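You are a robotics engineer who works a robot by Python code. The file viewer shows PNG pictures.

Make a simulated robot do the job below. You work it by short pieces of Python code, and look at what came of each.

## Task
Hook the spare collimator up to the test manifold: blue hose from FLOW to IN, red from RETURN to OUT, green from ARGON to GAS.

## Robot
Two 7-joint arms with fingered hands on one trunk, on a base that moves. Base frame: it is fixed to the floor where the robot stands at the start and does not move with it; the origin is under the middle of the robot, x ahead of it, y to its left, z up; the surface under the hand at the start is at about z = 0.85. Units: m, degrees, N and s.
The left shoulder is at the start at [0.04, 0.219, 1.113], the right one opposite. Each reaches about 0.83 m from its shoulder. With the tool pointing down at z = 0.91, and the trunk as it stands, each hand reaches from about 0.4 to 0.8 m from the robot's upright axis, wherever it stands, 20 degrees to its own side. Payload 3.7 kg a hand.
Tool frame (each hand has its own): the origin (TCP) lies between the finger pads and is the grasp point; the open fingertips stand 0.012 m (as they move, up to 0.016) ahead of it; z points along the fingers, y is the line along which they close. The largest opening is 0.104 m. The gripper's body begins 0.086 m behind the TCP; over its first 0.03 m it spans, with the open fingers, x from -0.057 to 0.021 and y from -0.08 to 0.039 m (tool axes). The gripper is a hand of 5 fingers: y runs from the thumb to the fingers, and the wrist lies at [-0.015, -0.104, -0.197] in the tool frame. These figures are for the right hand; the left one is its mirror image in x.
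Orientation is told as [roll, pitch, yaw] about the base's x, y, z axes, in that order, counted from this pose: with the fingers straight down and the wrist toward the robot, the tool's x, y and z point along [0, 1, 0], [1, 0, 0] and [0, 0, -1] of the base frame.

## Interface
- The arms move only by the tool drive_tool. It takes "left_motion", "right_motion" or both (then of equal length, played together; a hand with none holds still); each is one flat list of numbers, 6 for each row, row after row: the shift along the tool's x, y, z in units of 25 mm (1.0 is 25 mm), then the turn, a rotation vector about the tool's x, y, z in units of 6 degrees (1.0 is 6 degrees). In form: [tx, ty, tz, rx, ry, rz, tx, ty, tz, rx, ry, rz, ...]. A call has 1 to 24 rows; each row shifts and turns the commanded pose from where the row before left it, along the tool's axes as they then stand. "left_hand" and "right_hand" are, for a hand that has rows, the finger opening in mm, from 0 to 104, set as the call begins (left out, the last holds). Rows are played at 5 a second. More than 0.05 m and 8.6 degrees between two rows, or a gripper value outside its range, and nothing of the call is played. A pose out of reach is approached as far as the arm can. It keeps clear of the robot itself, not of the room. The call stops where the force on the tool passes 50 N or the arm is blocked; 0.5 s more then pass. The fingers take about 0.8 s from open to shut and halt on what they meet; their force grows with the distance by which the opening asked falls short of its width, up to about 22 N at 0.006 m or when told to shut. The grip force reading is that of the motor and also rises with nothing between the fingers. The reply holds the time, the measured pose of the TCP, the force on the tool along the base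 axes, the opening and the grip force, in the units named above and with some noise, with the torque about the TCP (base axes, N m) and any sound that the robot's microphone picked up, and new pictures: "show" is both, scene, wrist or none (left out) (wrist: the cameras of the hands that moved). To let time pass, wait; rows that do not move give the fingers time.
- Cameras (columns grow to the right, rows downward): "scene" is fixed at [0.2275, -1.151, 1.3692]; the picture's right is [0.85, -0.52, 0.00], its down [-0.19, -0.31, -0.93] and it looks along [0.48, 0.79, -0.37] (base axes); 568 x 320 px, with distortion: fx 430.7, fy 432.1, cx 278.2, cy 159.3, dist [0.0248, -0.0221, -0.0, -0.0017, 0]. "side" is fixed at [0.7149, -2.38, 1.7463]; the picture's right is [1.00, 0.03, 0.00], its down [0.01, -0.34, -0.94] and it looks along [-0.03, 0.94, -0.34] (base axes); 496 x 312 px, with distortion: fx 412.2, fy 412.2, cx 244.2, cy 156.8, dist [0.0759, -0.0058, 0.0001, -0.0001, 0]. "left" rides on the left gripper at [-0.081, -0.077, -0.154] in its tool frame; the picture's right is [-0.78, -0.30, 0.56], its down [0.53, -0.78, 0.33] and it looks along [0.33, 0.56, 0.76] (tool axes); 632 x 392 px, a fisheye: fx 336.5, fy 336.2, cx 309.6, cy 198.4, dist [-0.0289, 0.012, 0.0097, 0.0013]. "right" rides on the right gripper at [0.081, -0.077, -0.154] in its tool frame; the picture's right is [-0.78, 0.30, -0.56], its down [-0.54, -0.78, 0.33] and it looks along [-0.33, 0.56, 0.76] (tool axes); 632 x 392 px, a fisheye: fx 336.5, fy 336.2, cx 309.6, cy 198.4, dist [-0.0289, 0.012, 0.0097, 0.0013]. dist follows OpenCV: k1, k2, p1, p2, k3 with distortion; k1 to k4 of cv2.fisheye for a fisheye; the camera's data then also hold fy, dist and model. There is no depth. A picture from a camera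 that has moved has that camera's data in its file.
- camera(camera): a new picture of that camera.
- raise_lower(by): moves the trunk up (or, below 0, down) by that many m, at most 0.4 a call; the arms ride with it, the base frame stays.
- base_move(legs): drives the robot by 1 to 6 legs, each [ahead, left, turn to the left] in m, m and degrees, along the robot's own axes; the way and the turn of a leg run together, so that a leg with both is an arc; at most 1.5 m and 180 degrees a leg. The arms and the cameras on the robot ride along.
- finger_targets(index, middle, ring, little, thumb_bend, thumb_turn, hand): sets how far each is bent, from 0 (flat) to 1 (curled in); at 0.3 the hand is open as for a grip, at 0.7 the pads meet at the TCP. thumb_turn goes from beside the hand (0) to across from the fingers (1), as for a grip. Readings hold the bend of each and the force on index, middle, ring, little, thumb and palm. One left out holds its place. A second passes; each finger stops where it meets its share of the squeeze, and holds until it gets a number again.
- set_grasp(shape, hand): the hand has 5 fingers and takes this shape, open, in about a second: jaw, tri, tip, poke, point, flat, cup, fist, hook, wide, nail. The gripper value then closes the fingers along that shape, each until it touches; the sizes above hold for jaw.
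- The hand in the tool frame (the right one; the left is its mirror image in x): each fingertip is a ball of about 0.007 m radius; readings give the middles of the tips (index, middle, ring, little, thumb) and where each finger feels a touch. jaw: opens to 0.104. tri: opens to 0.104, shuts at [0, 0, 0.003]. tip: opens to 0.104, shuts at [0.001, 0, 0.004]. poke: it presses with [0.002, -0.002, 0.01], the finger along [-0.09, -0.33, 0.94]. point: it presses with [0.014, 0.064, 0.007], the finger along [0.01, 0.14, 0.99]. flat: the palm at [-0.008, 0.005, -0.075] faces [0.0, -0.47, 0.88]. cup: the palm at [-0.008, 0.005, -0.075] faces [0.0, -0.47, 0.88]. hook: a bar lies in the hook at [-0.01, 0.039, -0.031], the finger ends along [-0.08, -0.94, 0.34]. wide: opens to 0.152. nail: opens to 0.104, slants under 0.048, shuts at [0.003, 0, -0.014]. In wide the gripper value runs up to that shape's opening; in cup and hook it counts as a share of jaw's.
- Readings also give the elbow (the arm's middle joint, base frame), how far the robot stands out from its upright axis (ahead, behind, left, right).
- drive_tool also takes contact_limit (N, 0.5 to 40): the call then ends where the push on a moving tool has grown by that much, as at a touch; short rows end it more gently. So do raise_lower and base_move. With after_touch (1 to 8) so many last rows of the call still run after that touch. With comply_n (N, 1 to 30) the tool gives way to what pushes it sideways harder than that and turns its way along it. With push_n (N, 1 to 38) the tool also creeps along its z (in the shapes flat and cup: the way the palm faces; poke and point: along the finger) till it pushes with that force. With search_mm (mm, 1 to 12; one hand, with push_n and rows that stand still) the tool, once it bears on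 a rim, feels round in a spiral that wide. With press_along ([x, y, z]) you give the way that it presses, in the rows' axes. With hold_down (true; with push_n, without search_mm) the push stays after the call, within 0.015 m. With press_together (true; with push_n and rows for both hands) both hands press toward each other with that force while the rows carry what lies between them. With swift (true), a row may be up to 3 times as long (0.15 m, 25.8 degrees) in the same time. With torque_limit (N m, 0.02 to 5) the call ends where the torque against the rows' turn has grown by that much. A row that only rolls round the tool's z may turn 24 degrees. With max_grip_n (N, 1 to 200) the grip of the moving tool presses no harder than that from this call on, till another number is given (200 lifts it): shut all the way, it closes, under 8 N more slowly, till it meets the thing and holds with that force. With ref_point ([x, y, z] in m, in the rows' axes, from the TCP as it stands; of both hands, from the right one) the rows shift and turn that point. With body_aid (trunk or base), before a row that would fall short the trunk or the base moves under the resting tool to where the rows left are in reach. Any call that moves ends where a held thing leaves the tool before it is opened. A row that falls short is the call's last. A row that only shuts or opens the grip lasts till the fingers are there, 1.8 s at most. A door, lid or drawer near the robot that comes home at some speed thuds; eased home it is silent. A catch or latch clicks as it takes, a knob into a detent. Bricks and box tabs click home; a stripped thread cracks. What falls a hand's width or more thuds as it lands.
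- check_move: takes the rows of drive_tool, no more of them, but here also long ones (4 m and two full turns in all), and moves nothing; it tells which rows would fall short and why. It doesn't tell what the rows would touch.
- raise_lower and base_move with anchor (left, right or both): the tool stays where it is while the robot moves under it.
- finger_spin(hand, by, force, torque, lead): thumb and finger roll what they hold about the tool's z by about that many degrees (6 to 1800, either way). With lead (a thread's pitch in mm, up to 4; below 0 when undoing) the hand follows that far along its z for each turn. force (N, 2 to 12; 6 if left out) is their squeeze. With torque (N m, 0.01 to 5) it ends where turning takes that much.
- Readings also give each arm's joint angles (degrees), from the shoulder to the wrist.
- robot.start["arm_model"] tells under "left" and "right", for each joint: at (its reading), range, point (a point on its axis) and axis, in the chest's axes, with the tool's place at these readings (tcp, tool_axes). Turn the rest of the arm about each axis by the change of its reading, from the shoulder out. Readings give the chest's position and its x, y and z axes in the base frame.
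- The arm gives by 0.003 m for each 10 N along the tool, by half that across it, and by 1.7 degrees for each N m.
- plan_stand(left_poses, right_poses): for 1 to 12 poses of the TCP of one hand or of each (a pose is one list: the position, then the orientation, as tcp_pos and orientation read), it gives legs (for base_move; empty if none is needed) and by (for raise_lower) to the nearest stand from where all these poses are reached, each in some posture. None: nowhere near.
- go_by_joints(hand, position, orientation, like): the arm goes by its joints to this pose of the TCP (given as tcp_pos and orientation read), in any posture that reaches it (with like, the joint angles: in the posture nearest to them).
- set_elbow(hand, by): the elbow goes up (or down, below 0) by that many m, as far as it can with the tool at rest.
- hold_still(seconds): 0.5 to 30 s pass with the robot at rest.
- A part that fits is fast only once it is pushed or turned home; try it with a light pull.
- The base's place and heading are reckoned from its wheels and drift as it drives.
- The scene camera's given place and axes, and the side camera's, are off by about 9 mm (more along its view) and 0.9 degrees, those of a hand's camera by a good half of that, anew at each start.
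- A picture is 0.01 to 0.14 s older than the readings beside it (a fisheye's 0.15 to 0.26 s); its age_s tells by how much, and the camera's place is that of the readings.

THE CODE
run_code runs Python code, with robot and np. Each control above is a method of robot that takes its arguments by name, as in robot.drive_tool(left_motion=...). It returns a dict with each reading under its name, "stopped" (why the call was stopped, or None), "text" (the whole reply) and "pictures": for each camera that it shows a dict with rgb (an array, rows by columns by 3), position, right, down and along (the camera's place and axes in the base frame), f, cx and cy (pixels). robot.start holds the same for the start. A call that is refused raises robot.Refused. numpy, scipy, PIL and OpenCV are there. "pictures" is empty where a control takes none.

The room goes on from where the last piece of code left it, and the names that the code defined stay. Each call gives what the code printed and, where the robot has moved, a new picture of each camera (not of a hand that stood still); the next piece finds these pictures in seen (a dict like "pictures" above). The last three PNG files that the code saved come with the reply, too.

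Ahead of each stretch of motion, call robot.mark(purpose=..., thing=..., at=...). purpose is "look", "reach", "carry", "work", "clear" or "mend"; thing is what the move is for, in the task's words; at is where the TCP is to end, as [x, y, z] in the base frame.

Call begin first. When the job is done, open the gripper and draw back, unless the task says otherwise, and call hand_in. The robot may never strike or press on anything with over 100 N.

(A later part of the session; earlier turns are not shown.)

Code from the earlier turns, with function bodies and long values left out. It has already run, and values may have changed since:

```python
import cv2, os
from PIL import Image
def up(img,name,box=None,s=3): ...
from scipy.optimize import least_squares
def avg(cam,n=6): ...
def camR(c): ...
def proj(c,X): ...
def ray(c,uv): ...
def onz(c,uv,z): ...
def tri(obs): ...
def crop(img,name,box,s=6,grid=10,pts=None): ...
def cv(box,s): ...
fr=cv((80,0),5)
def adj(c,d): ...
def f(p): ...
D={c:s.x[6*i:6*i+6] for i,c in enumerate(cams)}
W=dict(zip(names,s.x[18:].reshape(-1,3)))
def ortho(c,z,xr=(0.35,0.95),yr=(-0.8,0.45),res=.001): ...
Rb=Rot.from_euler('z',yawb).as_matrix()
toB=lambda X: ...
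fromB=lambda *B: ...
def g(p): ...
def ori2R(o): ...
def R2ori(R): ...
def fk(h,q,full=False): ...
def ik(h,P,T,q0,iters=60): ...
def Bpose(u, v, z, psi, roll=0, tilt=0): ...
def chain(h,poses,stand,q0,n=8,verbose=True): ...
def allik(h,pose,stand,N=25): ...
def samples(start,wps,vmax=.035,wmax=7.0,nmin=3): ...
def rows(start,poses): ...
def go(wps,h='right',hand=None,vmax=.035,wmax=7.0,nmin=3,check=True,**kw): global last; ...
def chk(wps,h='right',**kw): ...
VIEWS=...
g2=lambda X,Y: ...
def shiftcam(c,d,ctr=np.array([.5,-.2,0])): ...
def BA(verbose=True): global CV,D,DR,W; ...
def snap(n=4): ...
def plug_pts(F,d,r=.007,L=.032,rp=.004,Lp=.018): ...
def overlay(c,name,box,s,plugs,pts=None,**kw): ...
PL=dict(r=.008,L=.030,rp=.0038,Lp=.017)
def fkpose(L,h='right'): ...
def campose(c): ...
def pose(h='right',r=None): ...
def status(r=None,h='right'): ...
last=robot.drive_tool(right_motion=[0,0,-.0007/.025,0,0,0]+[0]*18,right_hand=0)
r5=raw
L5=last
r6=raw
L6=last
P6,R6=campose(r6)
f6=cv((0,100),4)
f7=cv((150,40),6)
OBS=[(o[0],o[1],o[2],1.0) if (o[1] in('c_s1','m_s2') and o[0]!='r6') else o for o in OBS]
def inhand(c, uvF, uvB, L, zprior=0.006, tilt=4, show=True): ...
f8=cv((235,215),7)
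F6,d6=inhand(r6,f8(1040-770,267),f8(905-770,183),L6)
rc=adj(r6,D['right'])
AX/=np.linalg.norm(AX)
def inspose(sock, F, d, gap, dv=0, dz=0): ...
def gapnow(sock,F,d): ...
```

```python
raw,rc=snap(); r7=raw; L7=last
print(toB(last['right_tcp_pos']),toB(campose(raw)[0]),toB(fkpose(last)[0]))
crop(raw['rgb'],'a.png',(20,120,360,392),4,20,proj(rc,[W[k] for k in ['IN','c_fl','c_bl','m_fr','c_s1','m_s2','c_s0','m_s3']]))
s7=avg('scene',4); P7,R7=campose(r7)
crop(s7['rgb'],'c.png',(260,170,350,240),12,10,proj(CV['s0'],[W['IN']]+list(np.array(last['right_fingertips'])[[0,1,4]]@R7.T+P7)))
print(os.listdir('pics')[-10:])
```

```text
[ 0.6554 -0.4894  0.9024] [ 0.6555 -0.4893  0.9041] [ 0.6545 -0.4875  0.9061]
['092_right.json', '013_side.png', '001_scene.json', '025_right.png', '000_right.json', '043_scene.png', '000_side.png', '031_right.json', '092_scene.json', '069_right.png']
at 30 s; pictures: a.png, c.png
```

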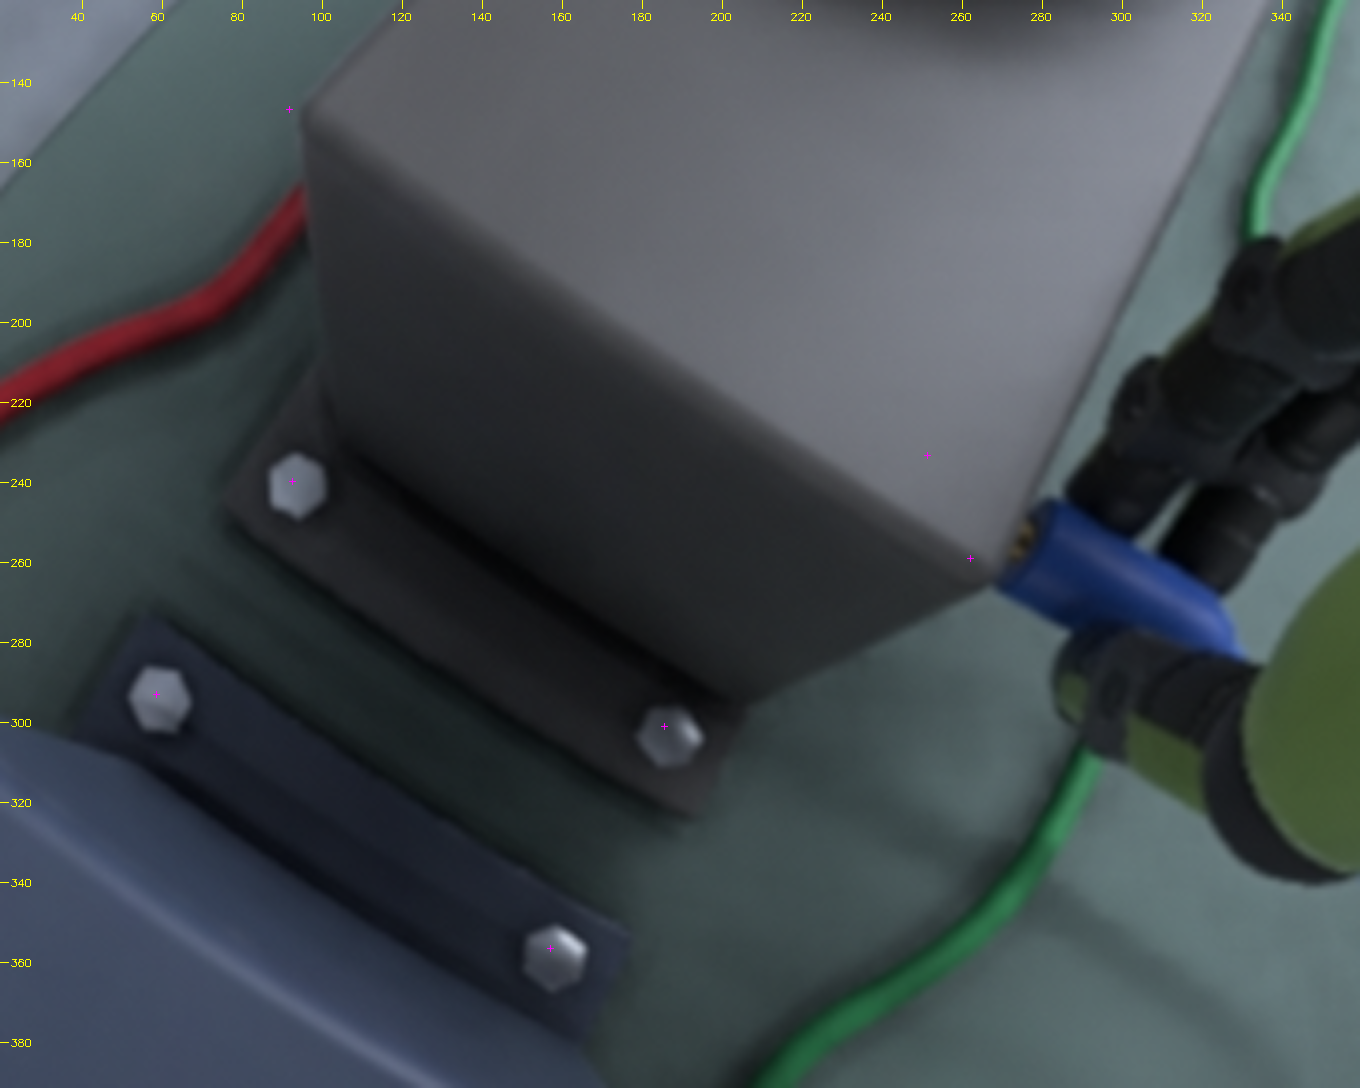

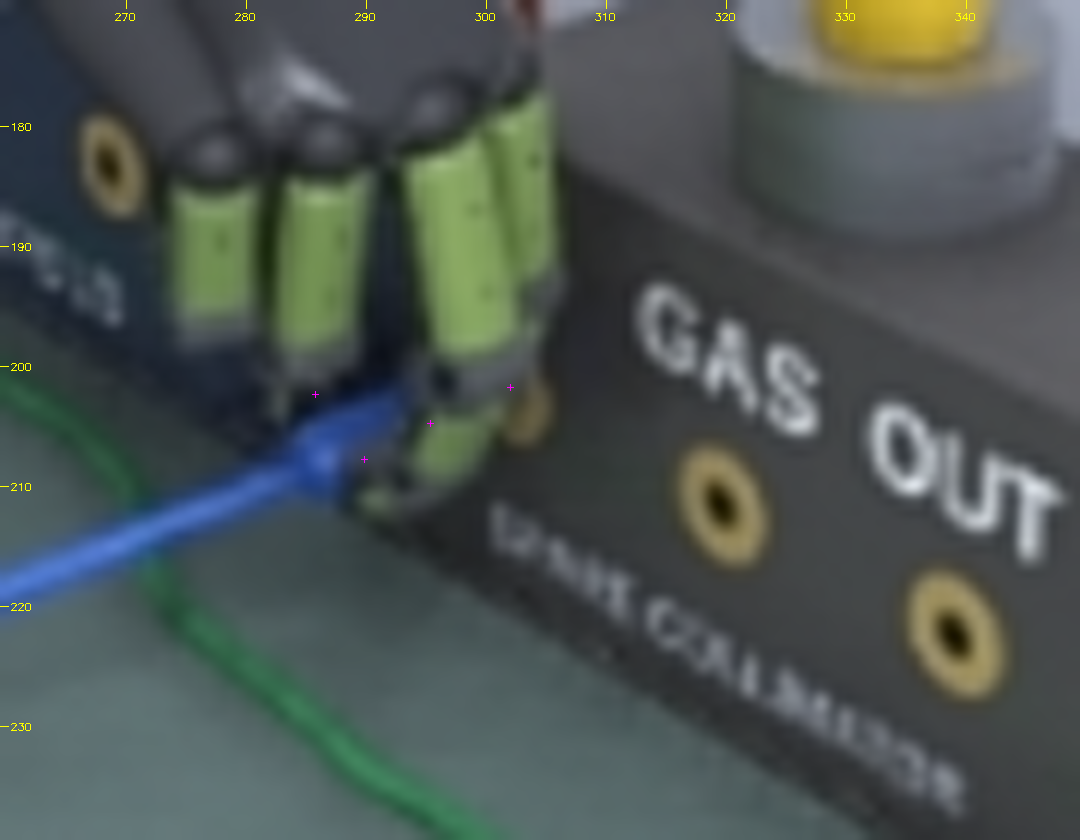

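```python
last=robot.drive_tool(right_motion=[0]*18,push_n=14,search_mm=4,press_along=[float(x) for x in d6]); status(); gapnow('IN',F6,d6)
print([l for l in last['text'].split('\n') if not l.startswith('left')])
raw,rc=snap(); r8=raw; L8=last
crop(raw['rgb'],'a.png',(20,120,380,392),4,20,proj(rc,[W[k] for k in ['IN','c_fl','c_bl','m_fr','c_s1','m_s2','c_s0','m_s3']]))
s8=avg('scene',4); crop(s8['rgb'],'c.png',(260,170,350,240),12,10,proj(CV['s0'],[W['IN'],W['IN']-.034*AX]))
```

```text
right B [ 0.6692 -0.4942  0.907 ] ori [3.7, 0.3, -83.9] F [-7.1  0.4  0.9] w 0.0077 gf 21.9 ff [11.9, 9.0, 0.0, 0.1, 21.1, 0.0] q [  93.   60. -117.   98. -124.   85.  -48.] stop stopped in row 3 (right hand): it sank and bears again, or is held from two sides; the commanded pose is now the measured one t 38.6
  > right_touch: [[0.0094, 0.0071, 0.0048], [-0.0098, 0.0056, 0.0047], -, -, [0.0008, -0.0093, 0.0032]]
  > the right tool went since the first touch: [0.0126, -0.0025, 0.0019]
front rel socket [-0.0025 -0.0004  0.0036] tip [0.0144 0.0003 0.0033]
['time_s: 38.6', 'right_tcp_pos: [0.7172, -0.4198, 0.9057]', 'right_orientation: [3.6, 0.4, -77.7]', 'right_wrist_force: [-7.1, -0.4, 0.9]', 'right_mean force: [-6.41, -1.16, 0.33]', 'right_wrist_torque: [0.0, 0.01, 0.01]', 'right_grip_width: 0.0077', 'right_gripper_force: 21.9', 'right_shape: tri', 'right_bend: [0.67, 0.68, 1.0, 1.0, 0.65, 1.0]', 'right_finger forces: [11.9, 9.0, 0.0, 0.1, 21.1, 0.0]', 'right_fingertips: [[0.0075, 0.0114, 0.0044], [-0.0093, 0.0099, 0.0048], [-0.0247, -0.0037, -0.0656], [-0.0363, -0.0056, -0.0707], [0.0005, -0.0138, 0.0026]]', 'right_touch: [[0.0094, 0.0071, 0.0048], [-0.0098, 0.0056, 0.0047], -, -, [0.0008, -0.0093, 0.0032]]', 'right_joint angles: [92.7, 59.9, -117.3, 98.1, -124.5, 85.0, -47.8]', 'right_elbow: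 [0.4649, -0.4973, 1.2271]', "right joints allow a turn about the tool's z of: [250.0, -80.0]", 'the right tool went since the first touch: [0.0126, -0.0025, 0.0019]', 'trunk travel left (down, up): [-0.465, 0.006]', 'robot x, y, heading: [0.1995, -0.0336, 6.2]', 'stands out: [0.497, 0.294, 0.591, 0.558]', 'chest position: [0.1995, -0.0373, 1.2282]', 'chest axes: [[0.9942, 0.1075, -0.0005], [-0.1075, 0.9942, -0.0007], [0.0004, 0.0008, 1.0]]', 'stopped in row 3 (right hand): it sank and bears again, or is held from two sides; the commanded pose is now the measured one']
at 39 s; pictures: scene, right, side, a.png, c.png
```

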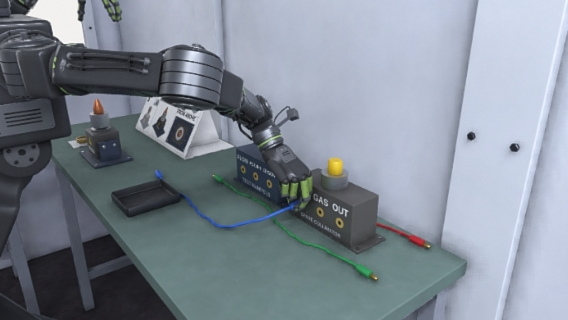

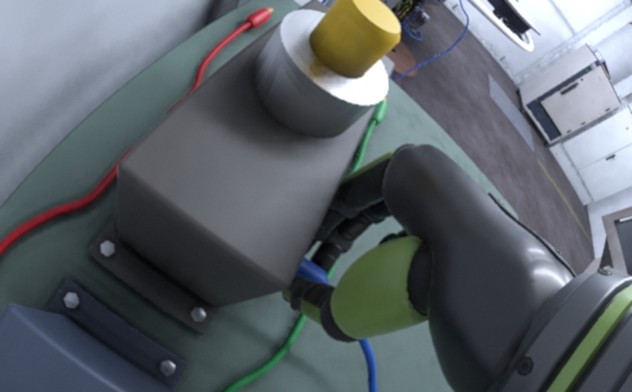

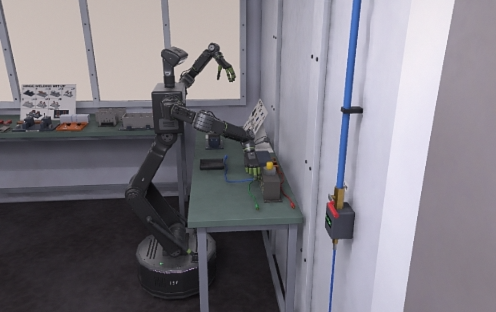

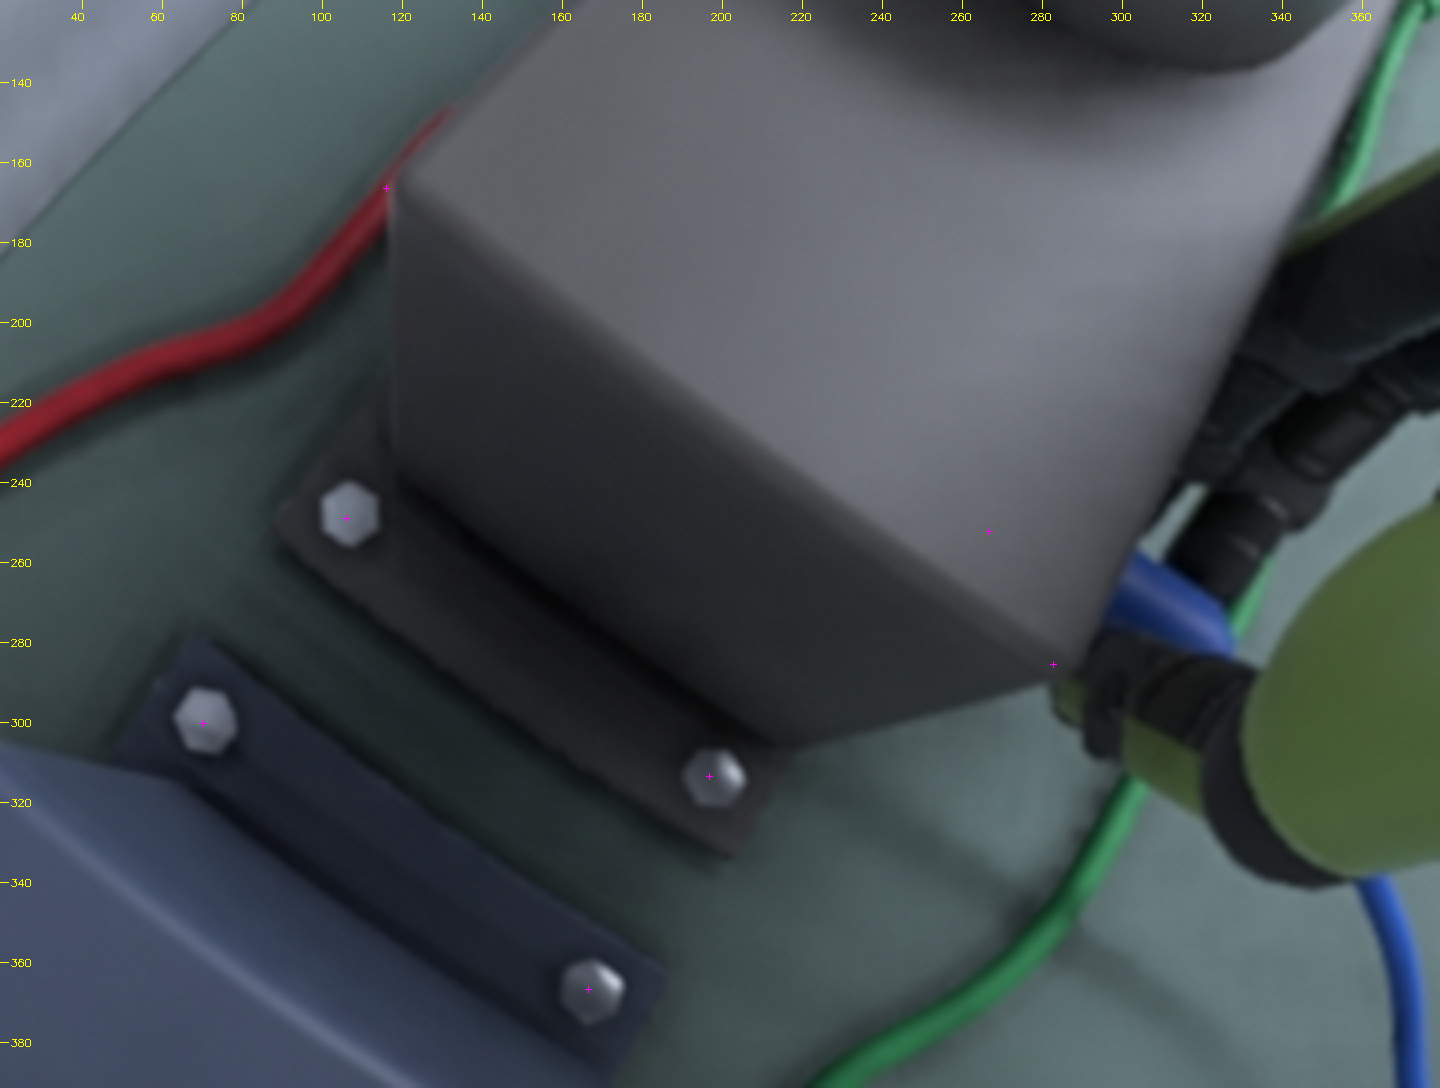

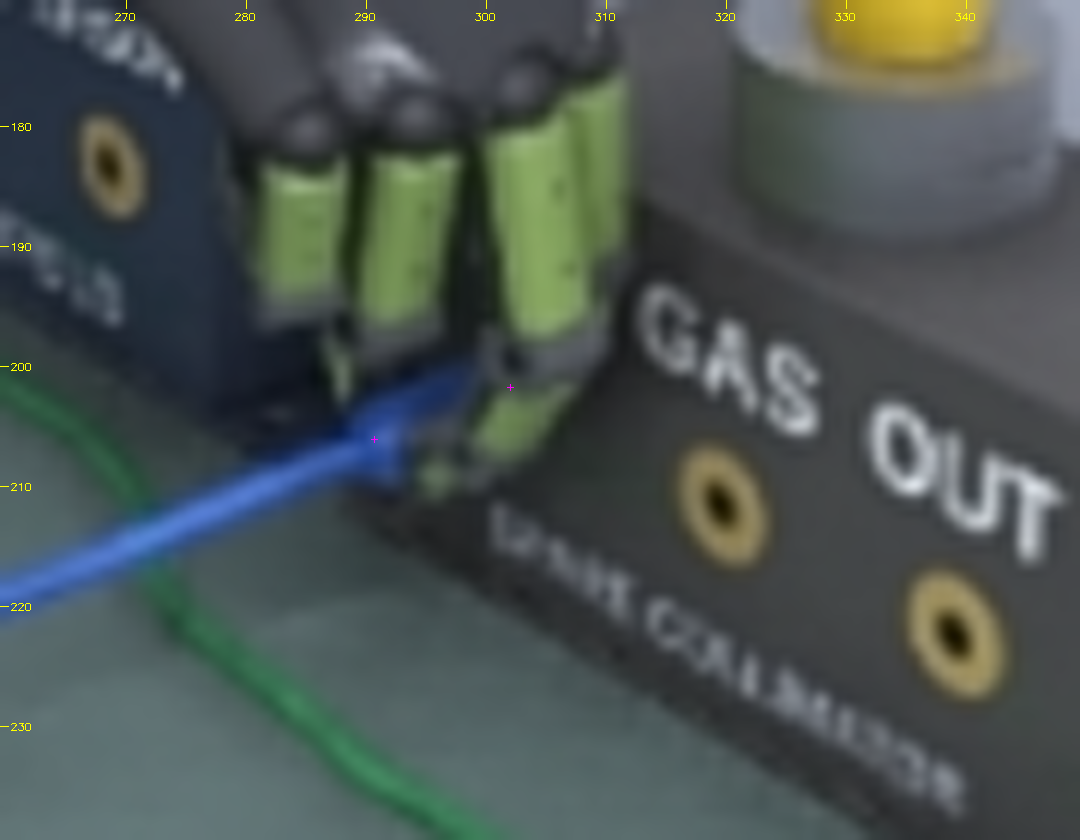

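```python
def along(dist,n,**kw):
    global last
    P,R=pose(); t=R.T@AX*dist/n/.025
    last=robot.drive_tool(right_motion=[float(x) for x in list(t)+[0,0,0]]*n+[0.]*6*kw.pop('still',0),**kw); status()
    print([l for l in last['text'].split('\n') if l.startswith('right_mean') or l.startswith('right_fingertips') or l.startswith('right_wrist_t')])
along(.008,8,contact_limit=14,still=2); gapnow('IN',F6,d6)
raw,rc=snap(); r9=raw; L9=last
a=crop(r8['rgb'],None,(180,200,350,340),5); b=crop(r9['rgb'],None,(180,200,350,340),5); Image.fromarray(np.hstack([a,b])).save('b.png')
s9=avg('scene',4); Image.fromarray(np.hstack([crop(x['rgb'],None,(270,180,320,225),14,10,proj(CV['s0'],[W['IN'],W['IN']-.034*AX])) for x in (s8,s9)])).save('c.png')
```

```text
right B [ 0.6706 -0.4939  0.9056] ori [3.3, 0.4, -84.4] F [-16.4   1.7   2.4] w 0.0076 gf 22.3 ff [12.0, 8.9, 0.0, 0.1, 22.2, 0.1] q [  92.   59. -117.   97. -124.   85.  -48.] stop None t 40.7
  > right_touch: [[0.0078, 0.0062, 0.0045], [-0.0098, 0.0054, 0.0042], -, -, [-0.0009, -0.01, 0.0037]]
['right_mean force: [-16.12, -1.12, 1.68]', 'right_wrist_torque: [0.03, 0.06, -0.13]', 'right_fingertips: [[0.0075, 0.0114, 0.0044], [-0.0093, 0.0099, 0.0048], [-0.0247, -0.0037, -0.0656], [-0.0363, -0.0056, -0.0707], [-0.0012, -0.0135, 0.0029]]']
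front rel socket [-0.0012 -0.0003  0.002 ] tip [0.0158 0.0003 0.0017]
at 41 s; pictures: scene, side, b.png, c.png
```

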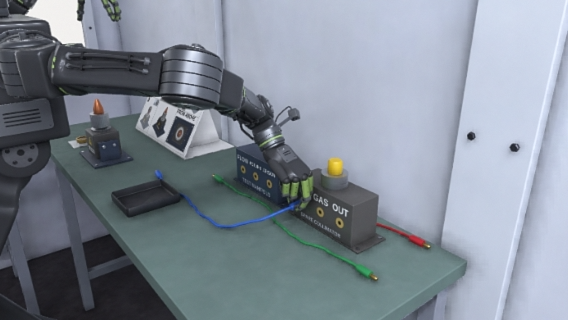

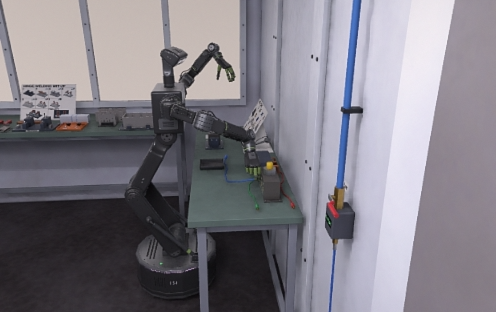

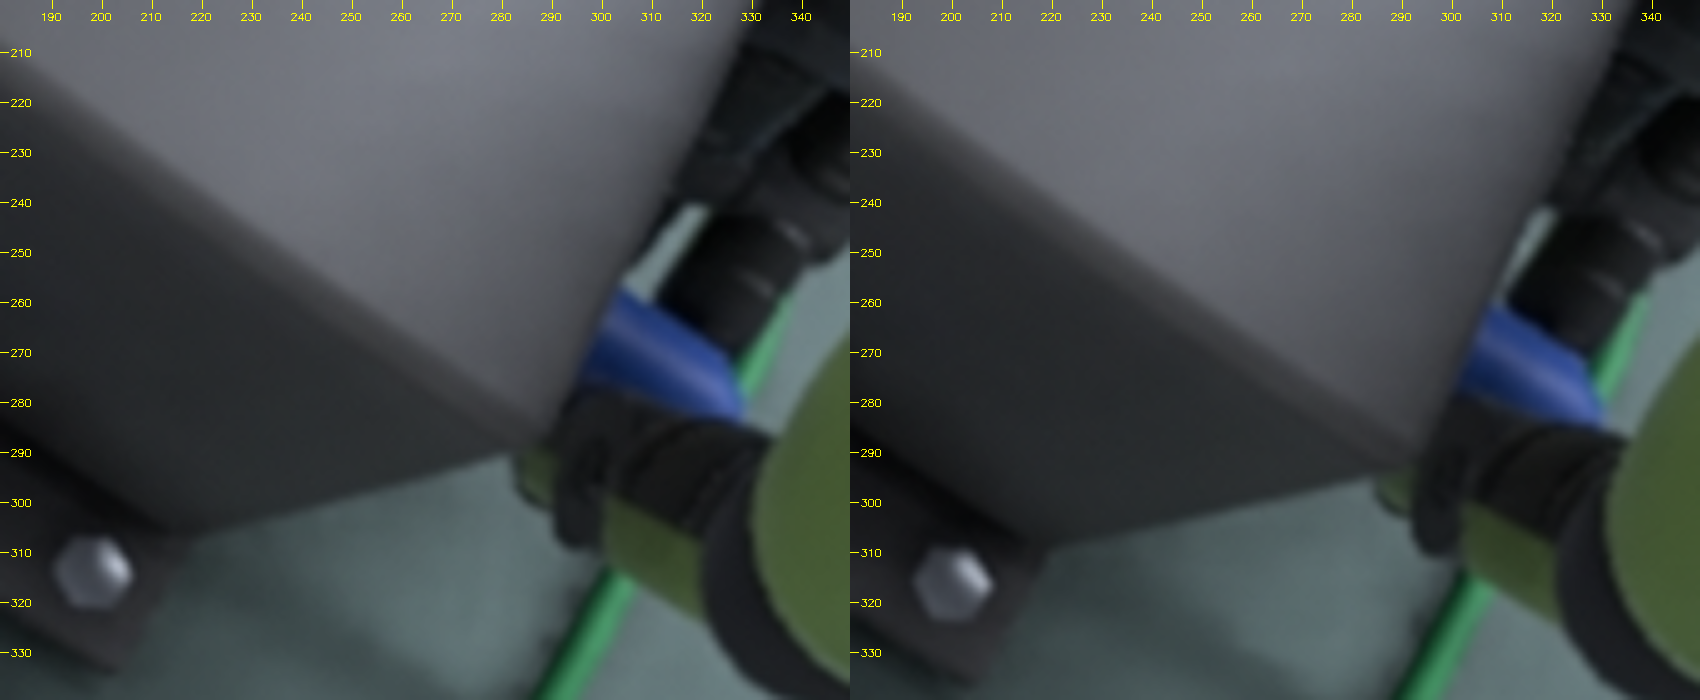

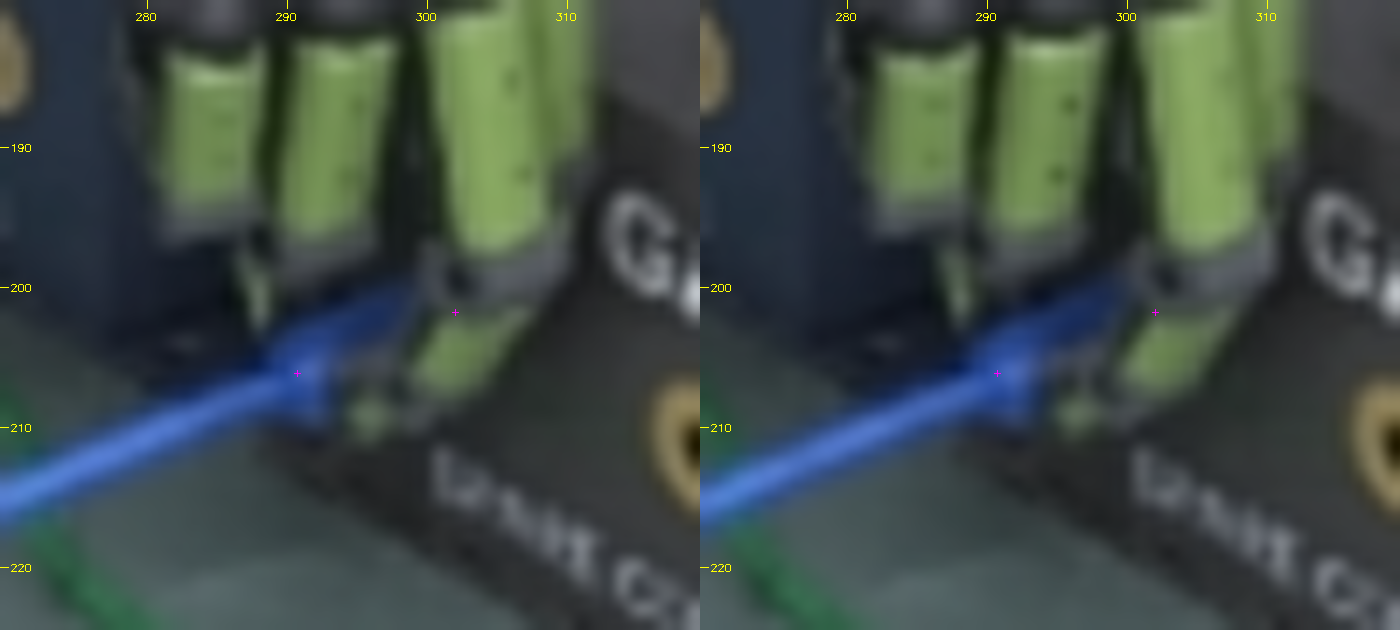

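```python
along(-.009,3,still=3); gapnow('IN',F6,d6)
raw,rc=snap(); r10=raw
a=crop(r9['rgb'],None,(180,200,350,340),5); b=crop(r10['rgb'],None,(180,200,350,340),5); Image.fromarray(np.hstack([a,b])).save('b.png')
s10=avg('scene',4); Image.fromarray(np.hstack([crop(x['rgb'],None,(270,180,320,225),14,10,proj(CV['s0'],[W['IN'],W['IN']-.034*AX])) for x in (s9,s10)])).save('c.png')
```

```text
right B [ 0.6692 -0.4954  0.9062] ori [3.8, 0.2, -83.9] F [-3.4 -0.6  0.8] w 0.0076 gf 21.6 ff [12.4, 8.2, 0.0, 0.0, 20.3, 0.1] q [  93.   60. -117.   98. -125.   85.  -48.] stop None t 42.2
  > right_touch: [[0.0093, 0.0066, 0.0043], [-0.0103, 0.0053, 0.004], -, -, [-0.0002, -0.0086, 0.0048]]
['right_mean force: [-4.0, -0.56, 1.83]', 'right_wrist_torque: [-0.01, -0.01, -0.03]', 'right_fingertips: [[0.0075, 0.0114, 0.0044], [-0.0093, 0.0099, 0.0048], [-0.0247, -0.0037, -0.0656], [-0.0363, -0.0056, -0.0707], [0.0013, -0.0135, 0.003]]']
front rel socket [-0.0026 -0.0016  0.0029] tip [ 0.0144 -0.0009  0.0026]
at 42 s; pictures: scene, side, b.png, c.png
```

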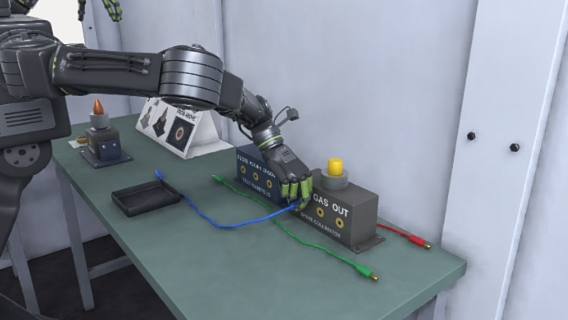

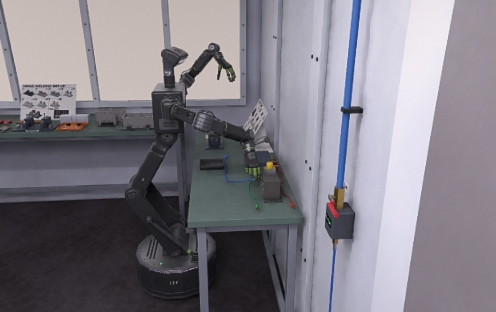

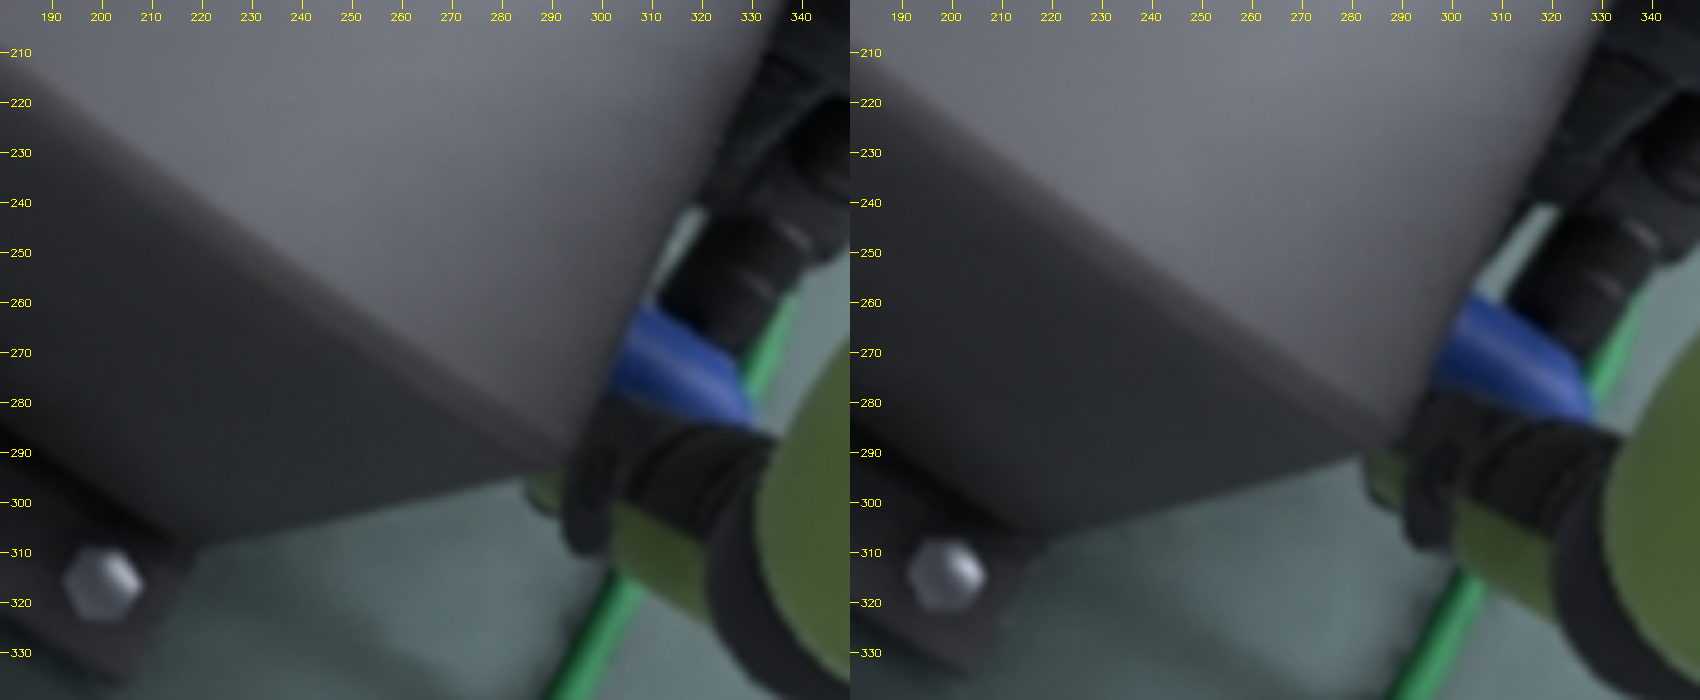

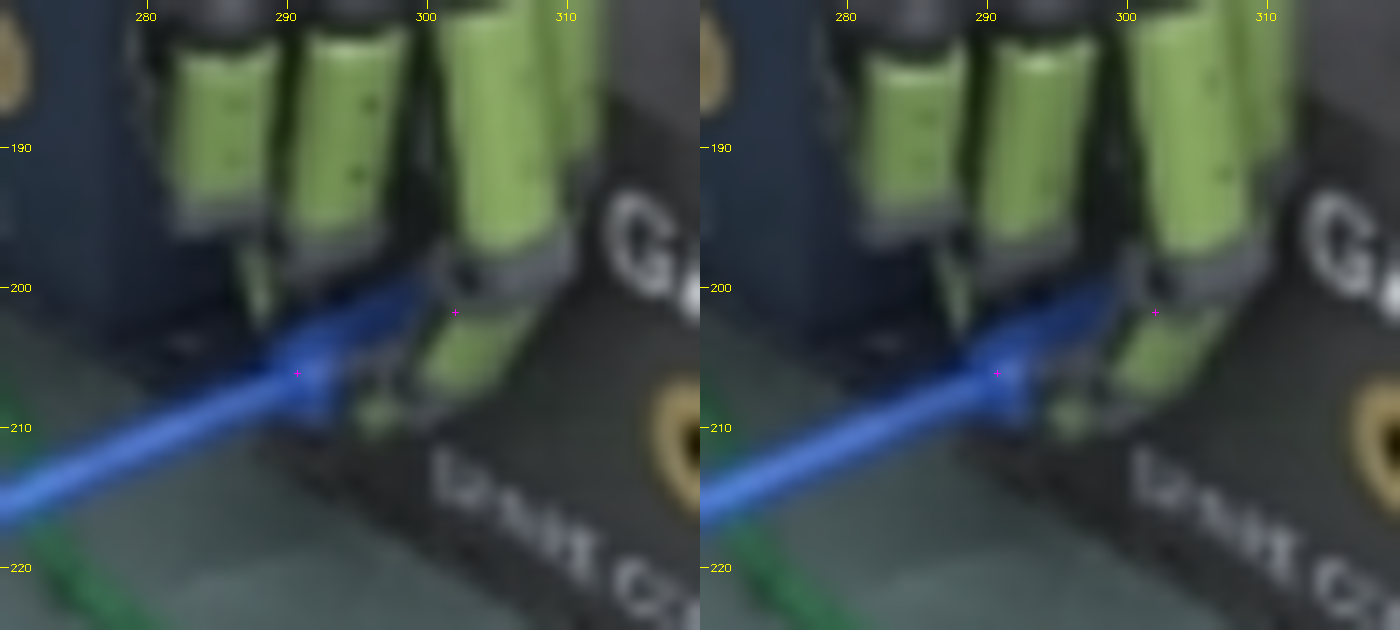

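```python
along(-.005,3,still=3); gapnow('IN',F6,d6)
raw,rc=snap(); r11=raw
a=crop(r10['rgb'],None,(180,200,350,340),5); b=crop(r11['rgb'],None,(180,200,350,340),5); Image.fromarray(np.hstack([a,b])).save('b.png')
s11=avg('scene',4); Image.fromarray(np.hstack([crop(x['rgb'],None,(270,180,320,225),14,10,proj(CV['s0'],[W['IN'],W['IN']-.034*AX])) for x in (s10,s11)])).save('c.png')
```

```text
right B [ 0.6671 -0.4926  0.9058] ori [4.2, 0.4, -83.8] F [ 4.8 -0.7  1.1] w 0.0071 gf 21.6 ff [12.4, 8.9, 0.0, 0.1, 21.1, 0.1] q [  93.   61. -117.  100. -125.   85.  -47.] stop None t 43.5
  > right_touch: [[0.0091, 0.0084, 0.0045], [-0.0088, 0.0059, 0.0052], -, -, [0.0011, -0.0082, 0.0042]]
['right_mean force: [5.02, 0.18, 0.35]', 'right_wrist_torque: [0.02, -0.06, -0.02]', 'right_fingertips: [[0.0086, 0.012, 0.003], [-0.0093, 0.0099, 0.0048], [-0.0247, -0.0037, -0.0656], [-0.0363, -0.0056, -0.0707], [0.0023, -0.0123, 0.0027]]']
front rel socket [-0.0046  0.0012  0.0026] tip [0.0124 0.002  0.0025]
at 44 s; pictures: scene, side, b.png, c.png
```

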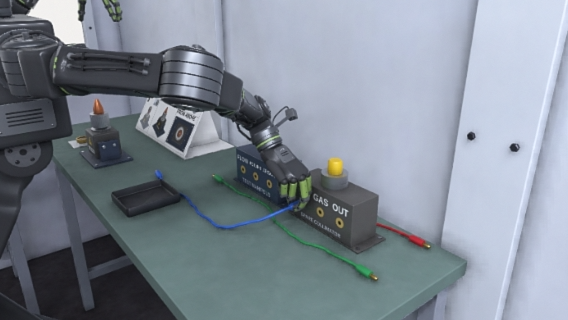

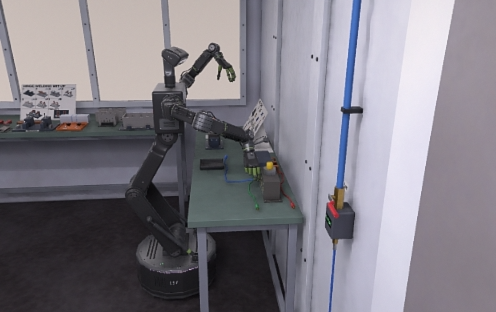

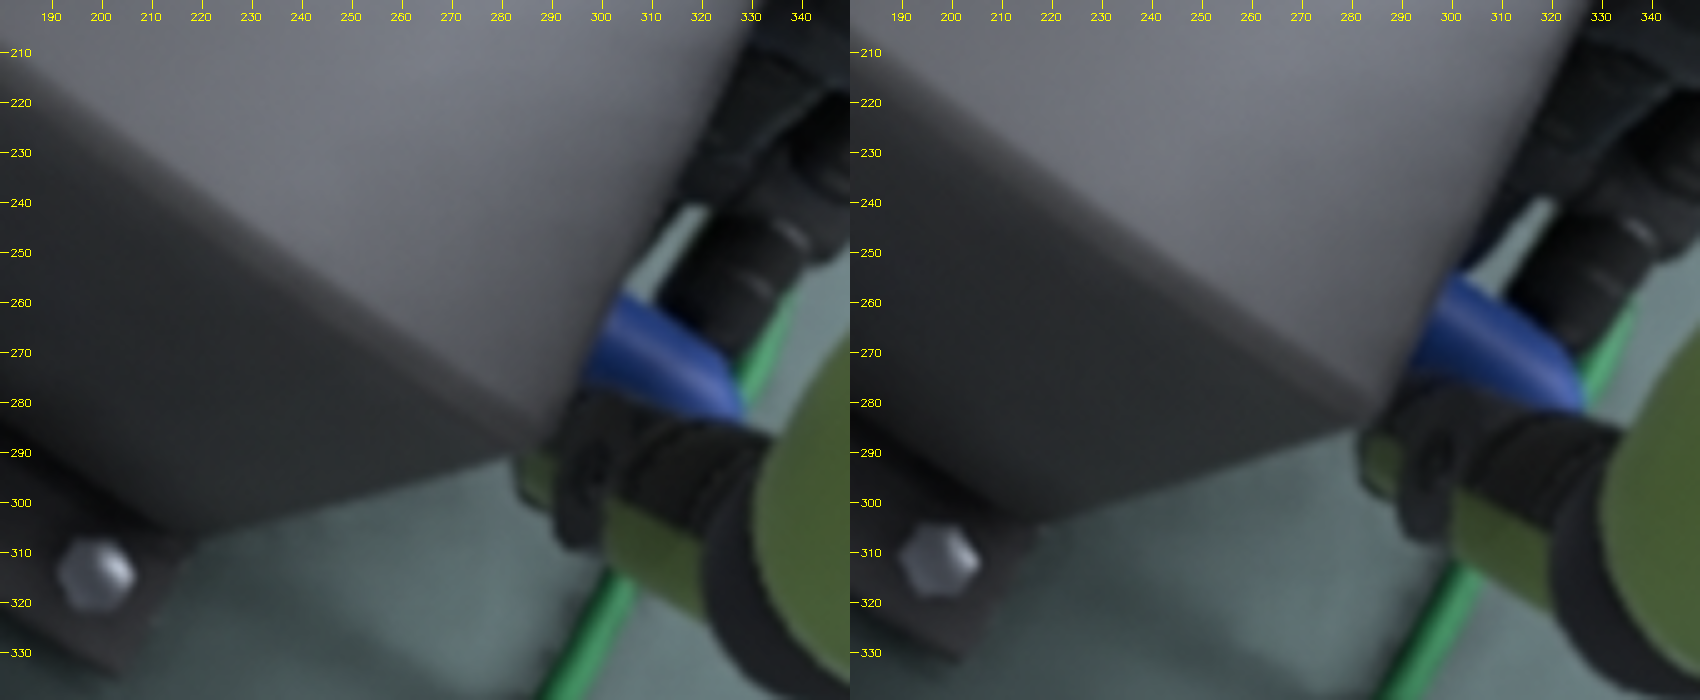

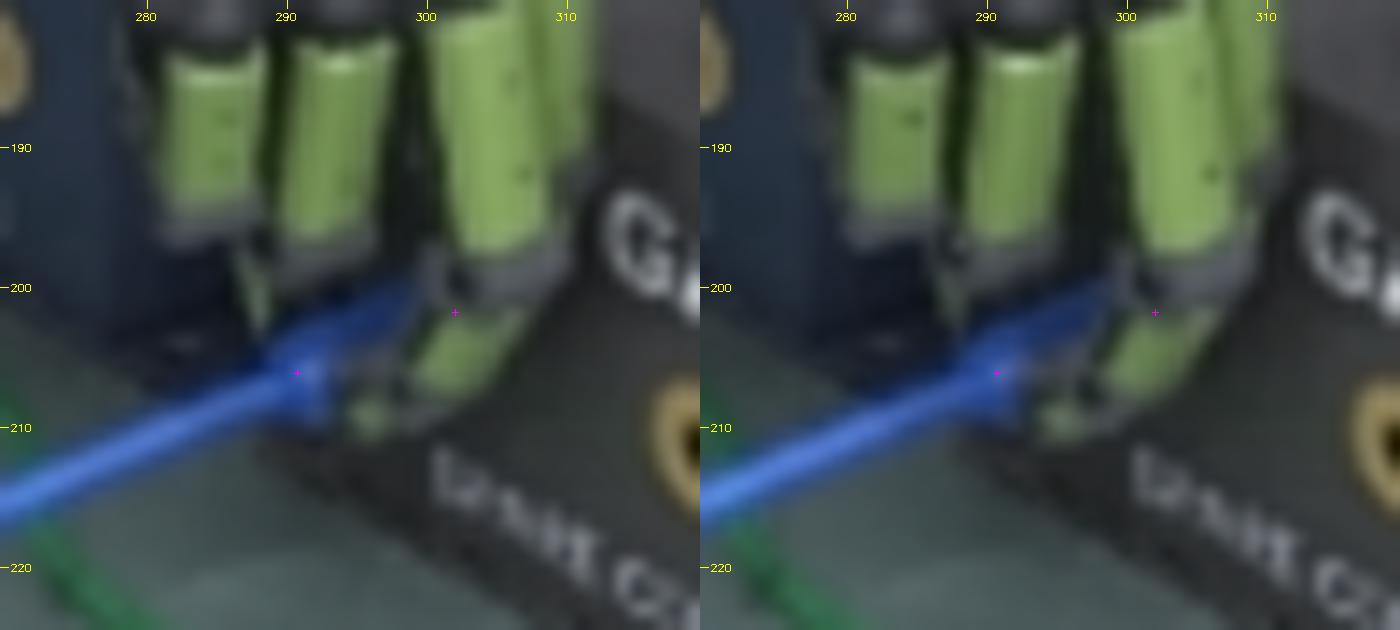

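```python
P,R=pose(); a_=R.T@AX/.025
rw=[]
for dd in [.005,.005,0,-.0065]: rw+=list(a_*dd)+[0,0,0]
last=robot.drive_tool(right_motion=[float(x) for x in rw]); status()
robot.mark(purpose='clear',thing='blue hose',at=[float(x) for x in fromB(.62,-.47,.96)])
last=robot.drive_tool(right_motion=[0.]*12,right_hand=36); status()
s12=avg('scene',4)
Image.fromarray(np.hstack([crop(x['rgb'],None,(270,180,320,225),14,10,proj(CV['s0'],[W['IN'],W['IN']-.034*AX])) for x in (s10,s12)])).save('c.png')
sc=CV['s0']; l3=avg('left',4); lc=adj(l3,D['left'])
Image.fromarray(np.vstack([ortho(sc,.857,(.35,.9),(-.75,.3)),ortho(lc,.857,(.35,.9),(-.75,.3))])).save('a.png')
```

```text
right B [ 0.6688 -0.4946  0.9062] ori [3.7, 0.5, -83.9] F [-2.9  0.5  0.4] w 0.0078 gf 21.4 ff [11.5, 9.1, 0.0, 0.0, 21.8, 0.0] q [  92.   60. -117.   98. -125.   85.  -48.] stop None t 44.7
  > right_touch: [[0.0077, 0.0069, 0.0037], [-0.0101, 0.007, 0.0055], -, -, [-0.0009, -0.0087, 0.0041]]
right B [ 0.668  -0.4941  0.9067] ori [3.8, 0.4, -83.9] F [-0.6 -0.4 -0.7] w 0.0381 gf 0.1 ff [0.1, 0.0, 0.1, 0.0, 0.0, 0.0] q [  92.   60. -117.   98. -125.   85.  -48.] stop None t 46.4
at 46 s; pictures: scene, right, side, c.png, a.png
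```

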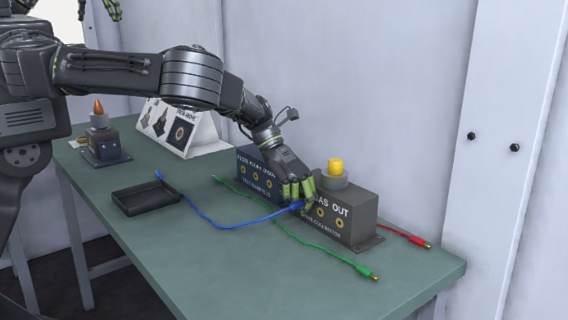

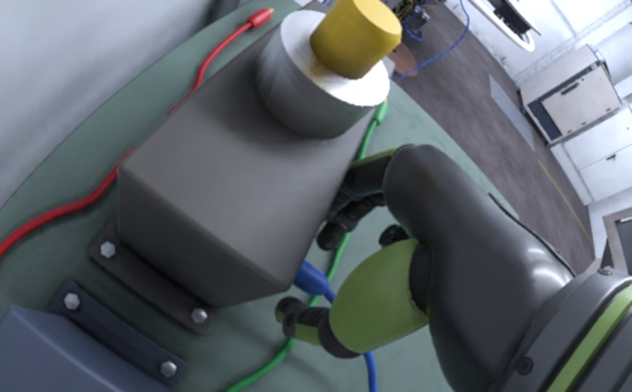

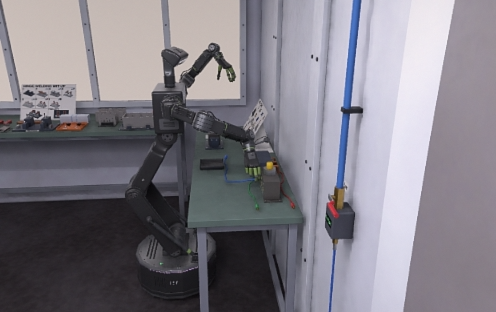

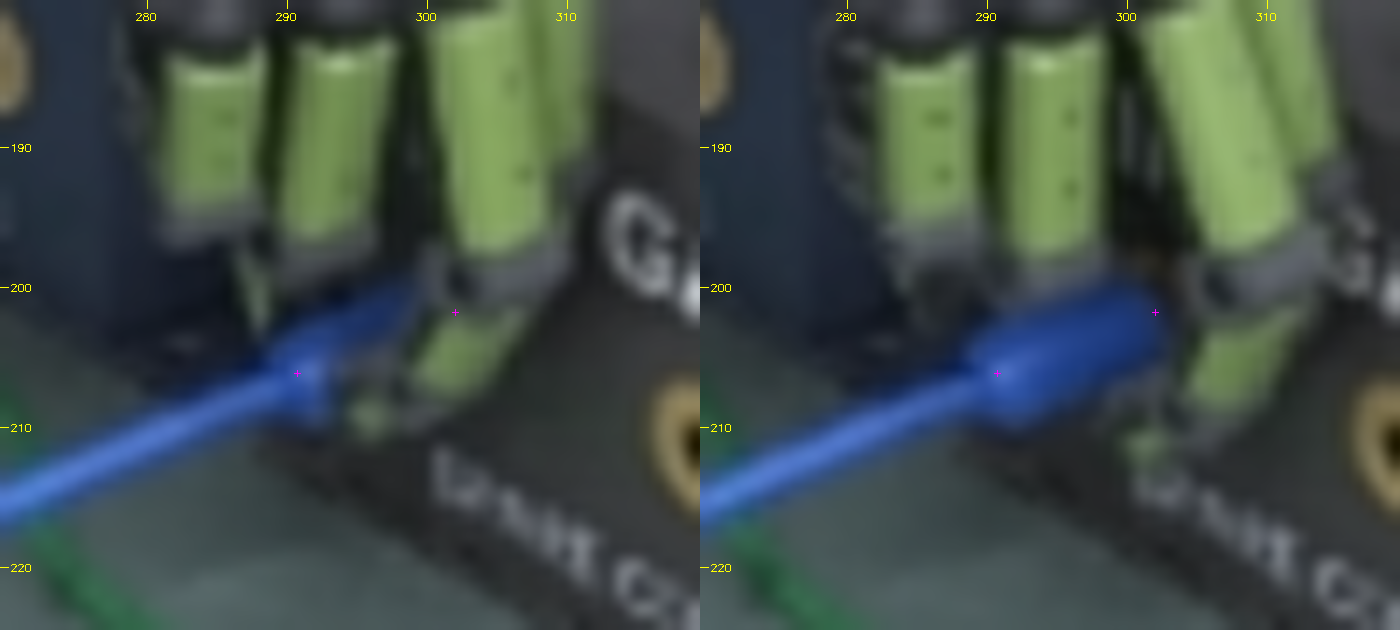

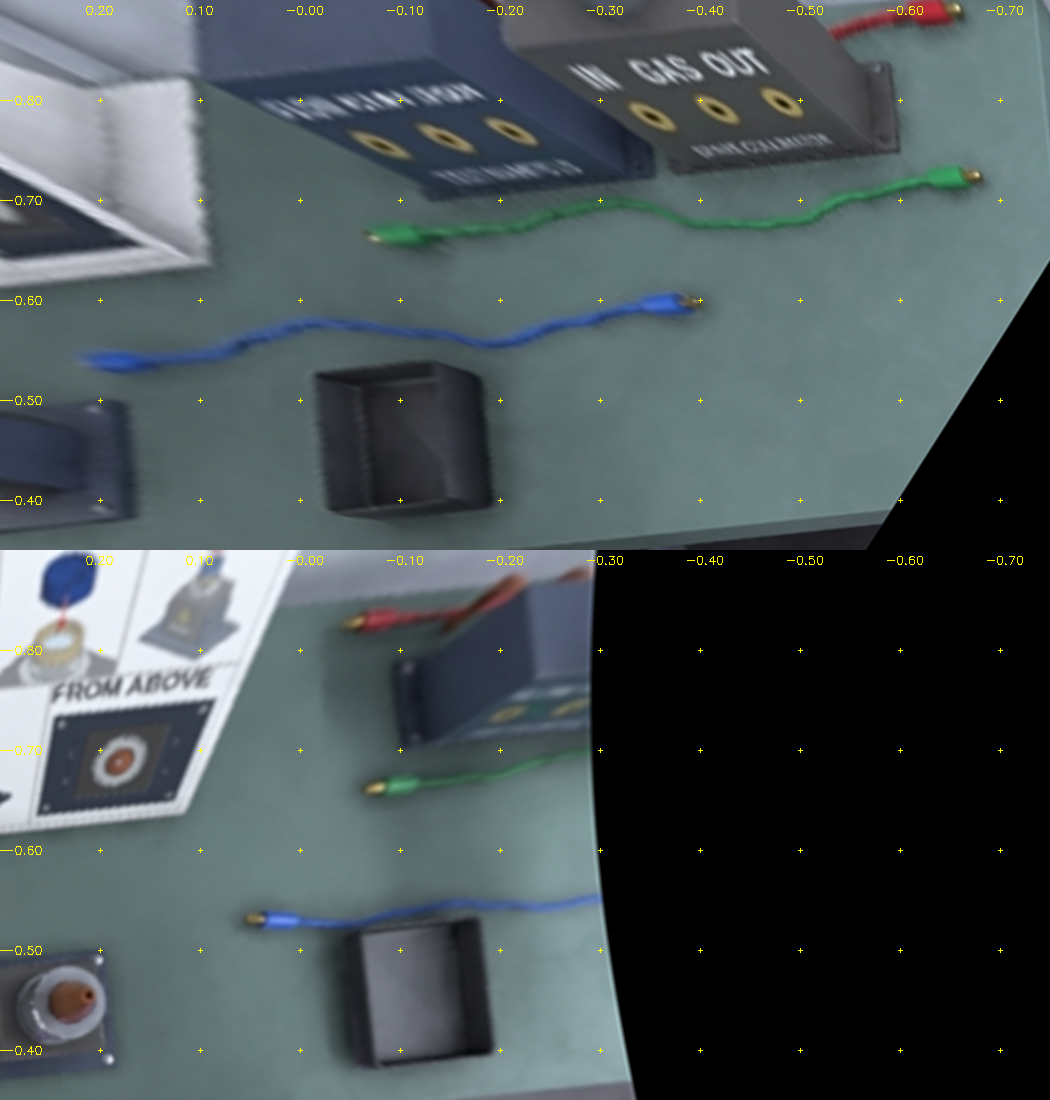

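```python
def withimg(c,img): o=dict(c); o['rgb']=img['rgb']; return o
def orthoB(c,z,ur,vr,res=.001):
    o=dict(c); o['position']=c['position']@Rb
    for k in ['right','down','along']: o[k]=c[k]@Rb
    return ortho(o,z,ur,vr,res)
P,R=pose(); b=toB(P)
go([Bpose(b[0]-.012,b[1],b[2]+.025,-84,tilt=4),Bpose(.60,-.47,.955,-78,tilt=4)],vmax=.02)
raw,rc=snap(); r12=raw
overlay(rc,'a.png',(140,170,290,290),9,[(W['IN'],AX)],proj(rc,[W[k] for k in ['IN','c_fl','c_s1']]),**PL)
s13=avg('scene',4)
overlay(withimg(CV['s0'],s13),'b.png',(275,180,325,220),20,[(W['IN'],AX)],**PL)
Image.fromarray(np.hstack([orthoB(withimg(CV['s0'],s13),.857,(.45,.62),(-.14,.06),.00033),orthoB(lc,.857,(.45,.62),(-.14,.06),.00033)])).save('c.png')
```

```text
right B [ 0.5993 -0.4715  0.9541] ori [4.2, -0.1, -78.0] F [ 0.1 -0.7 -0.4] w 0.0381 gf 0.1 ff [0.0, 0.1, 0.0, 0.0, 0.0, 0.0] q [  98.   72. -116.  121. -128.   94.  -48.] stop None t 48.2
at 48 s; pictures: scene, right, side, a.png, b.png, c.png
```

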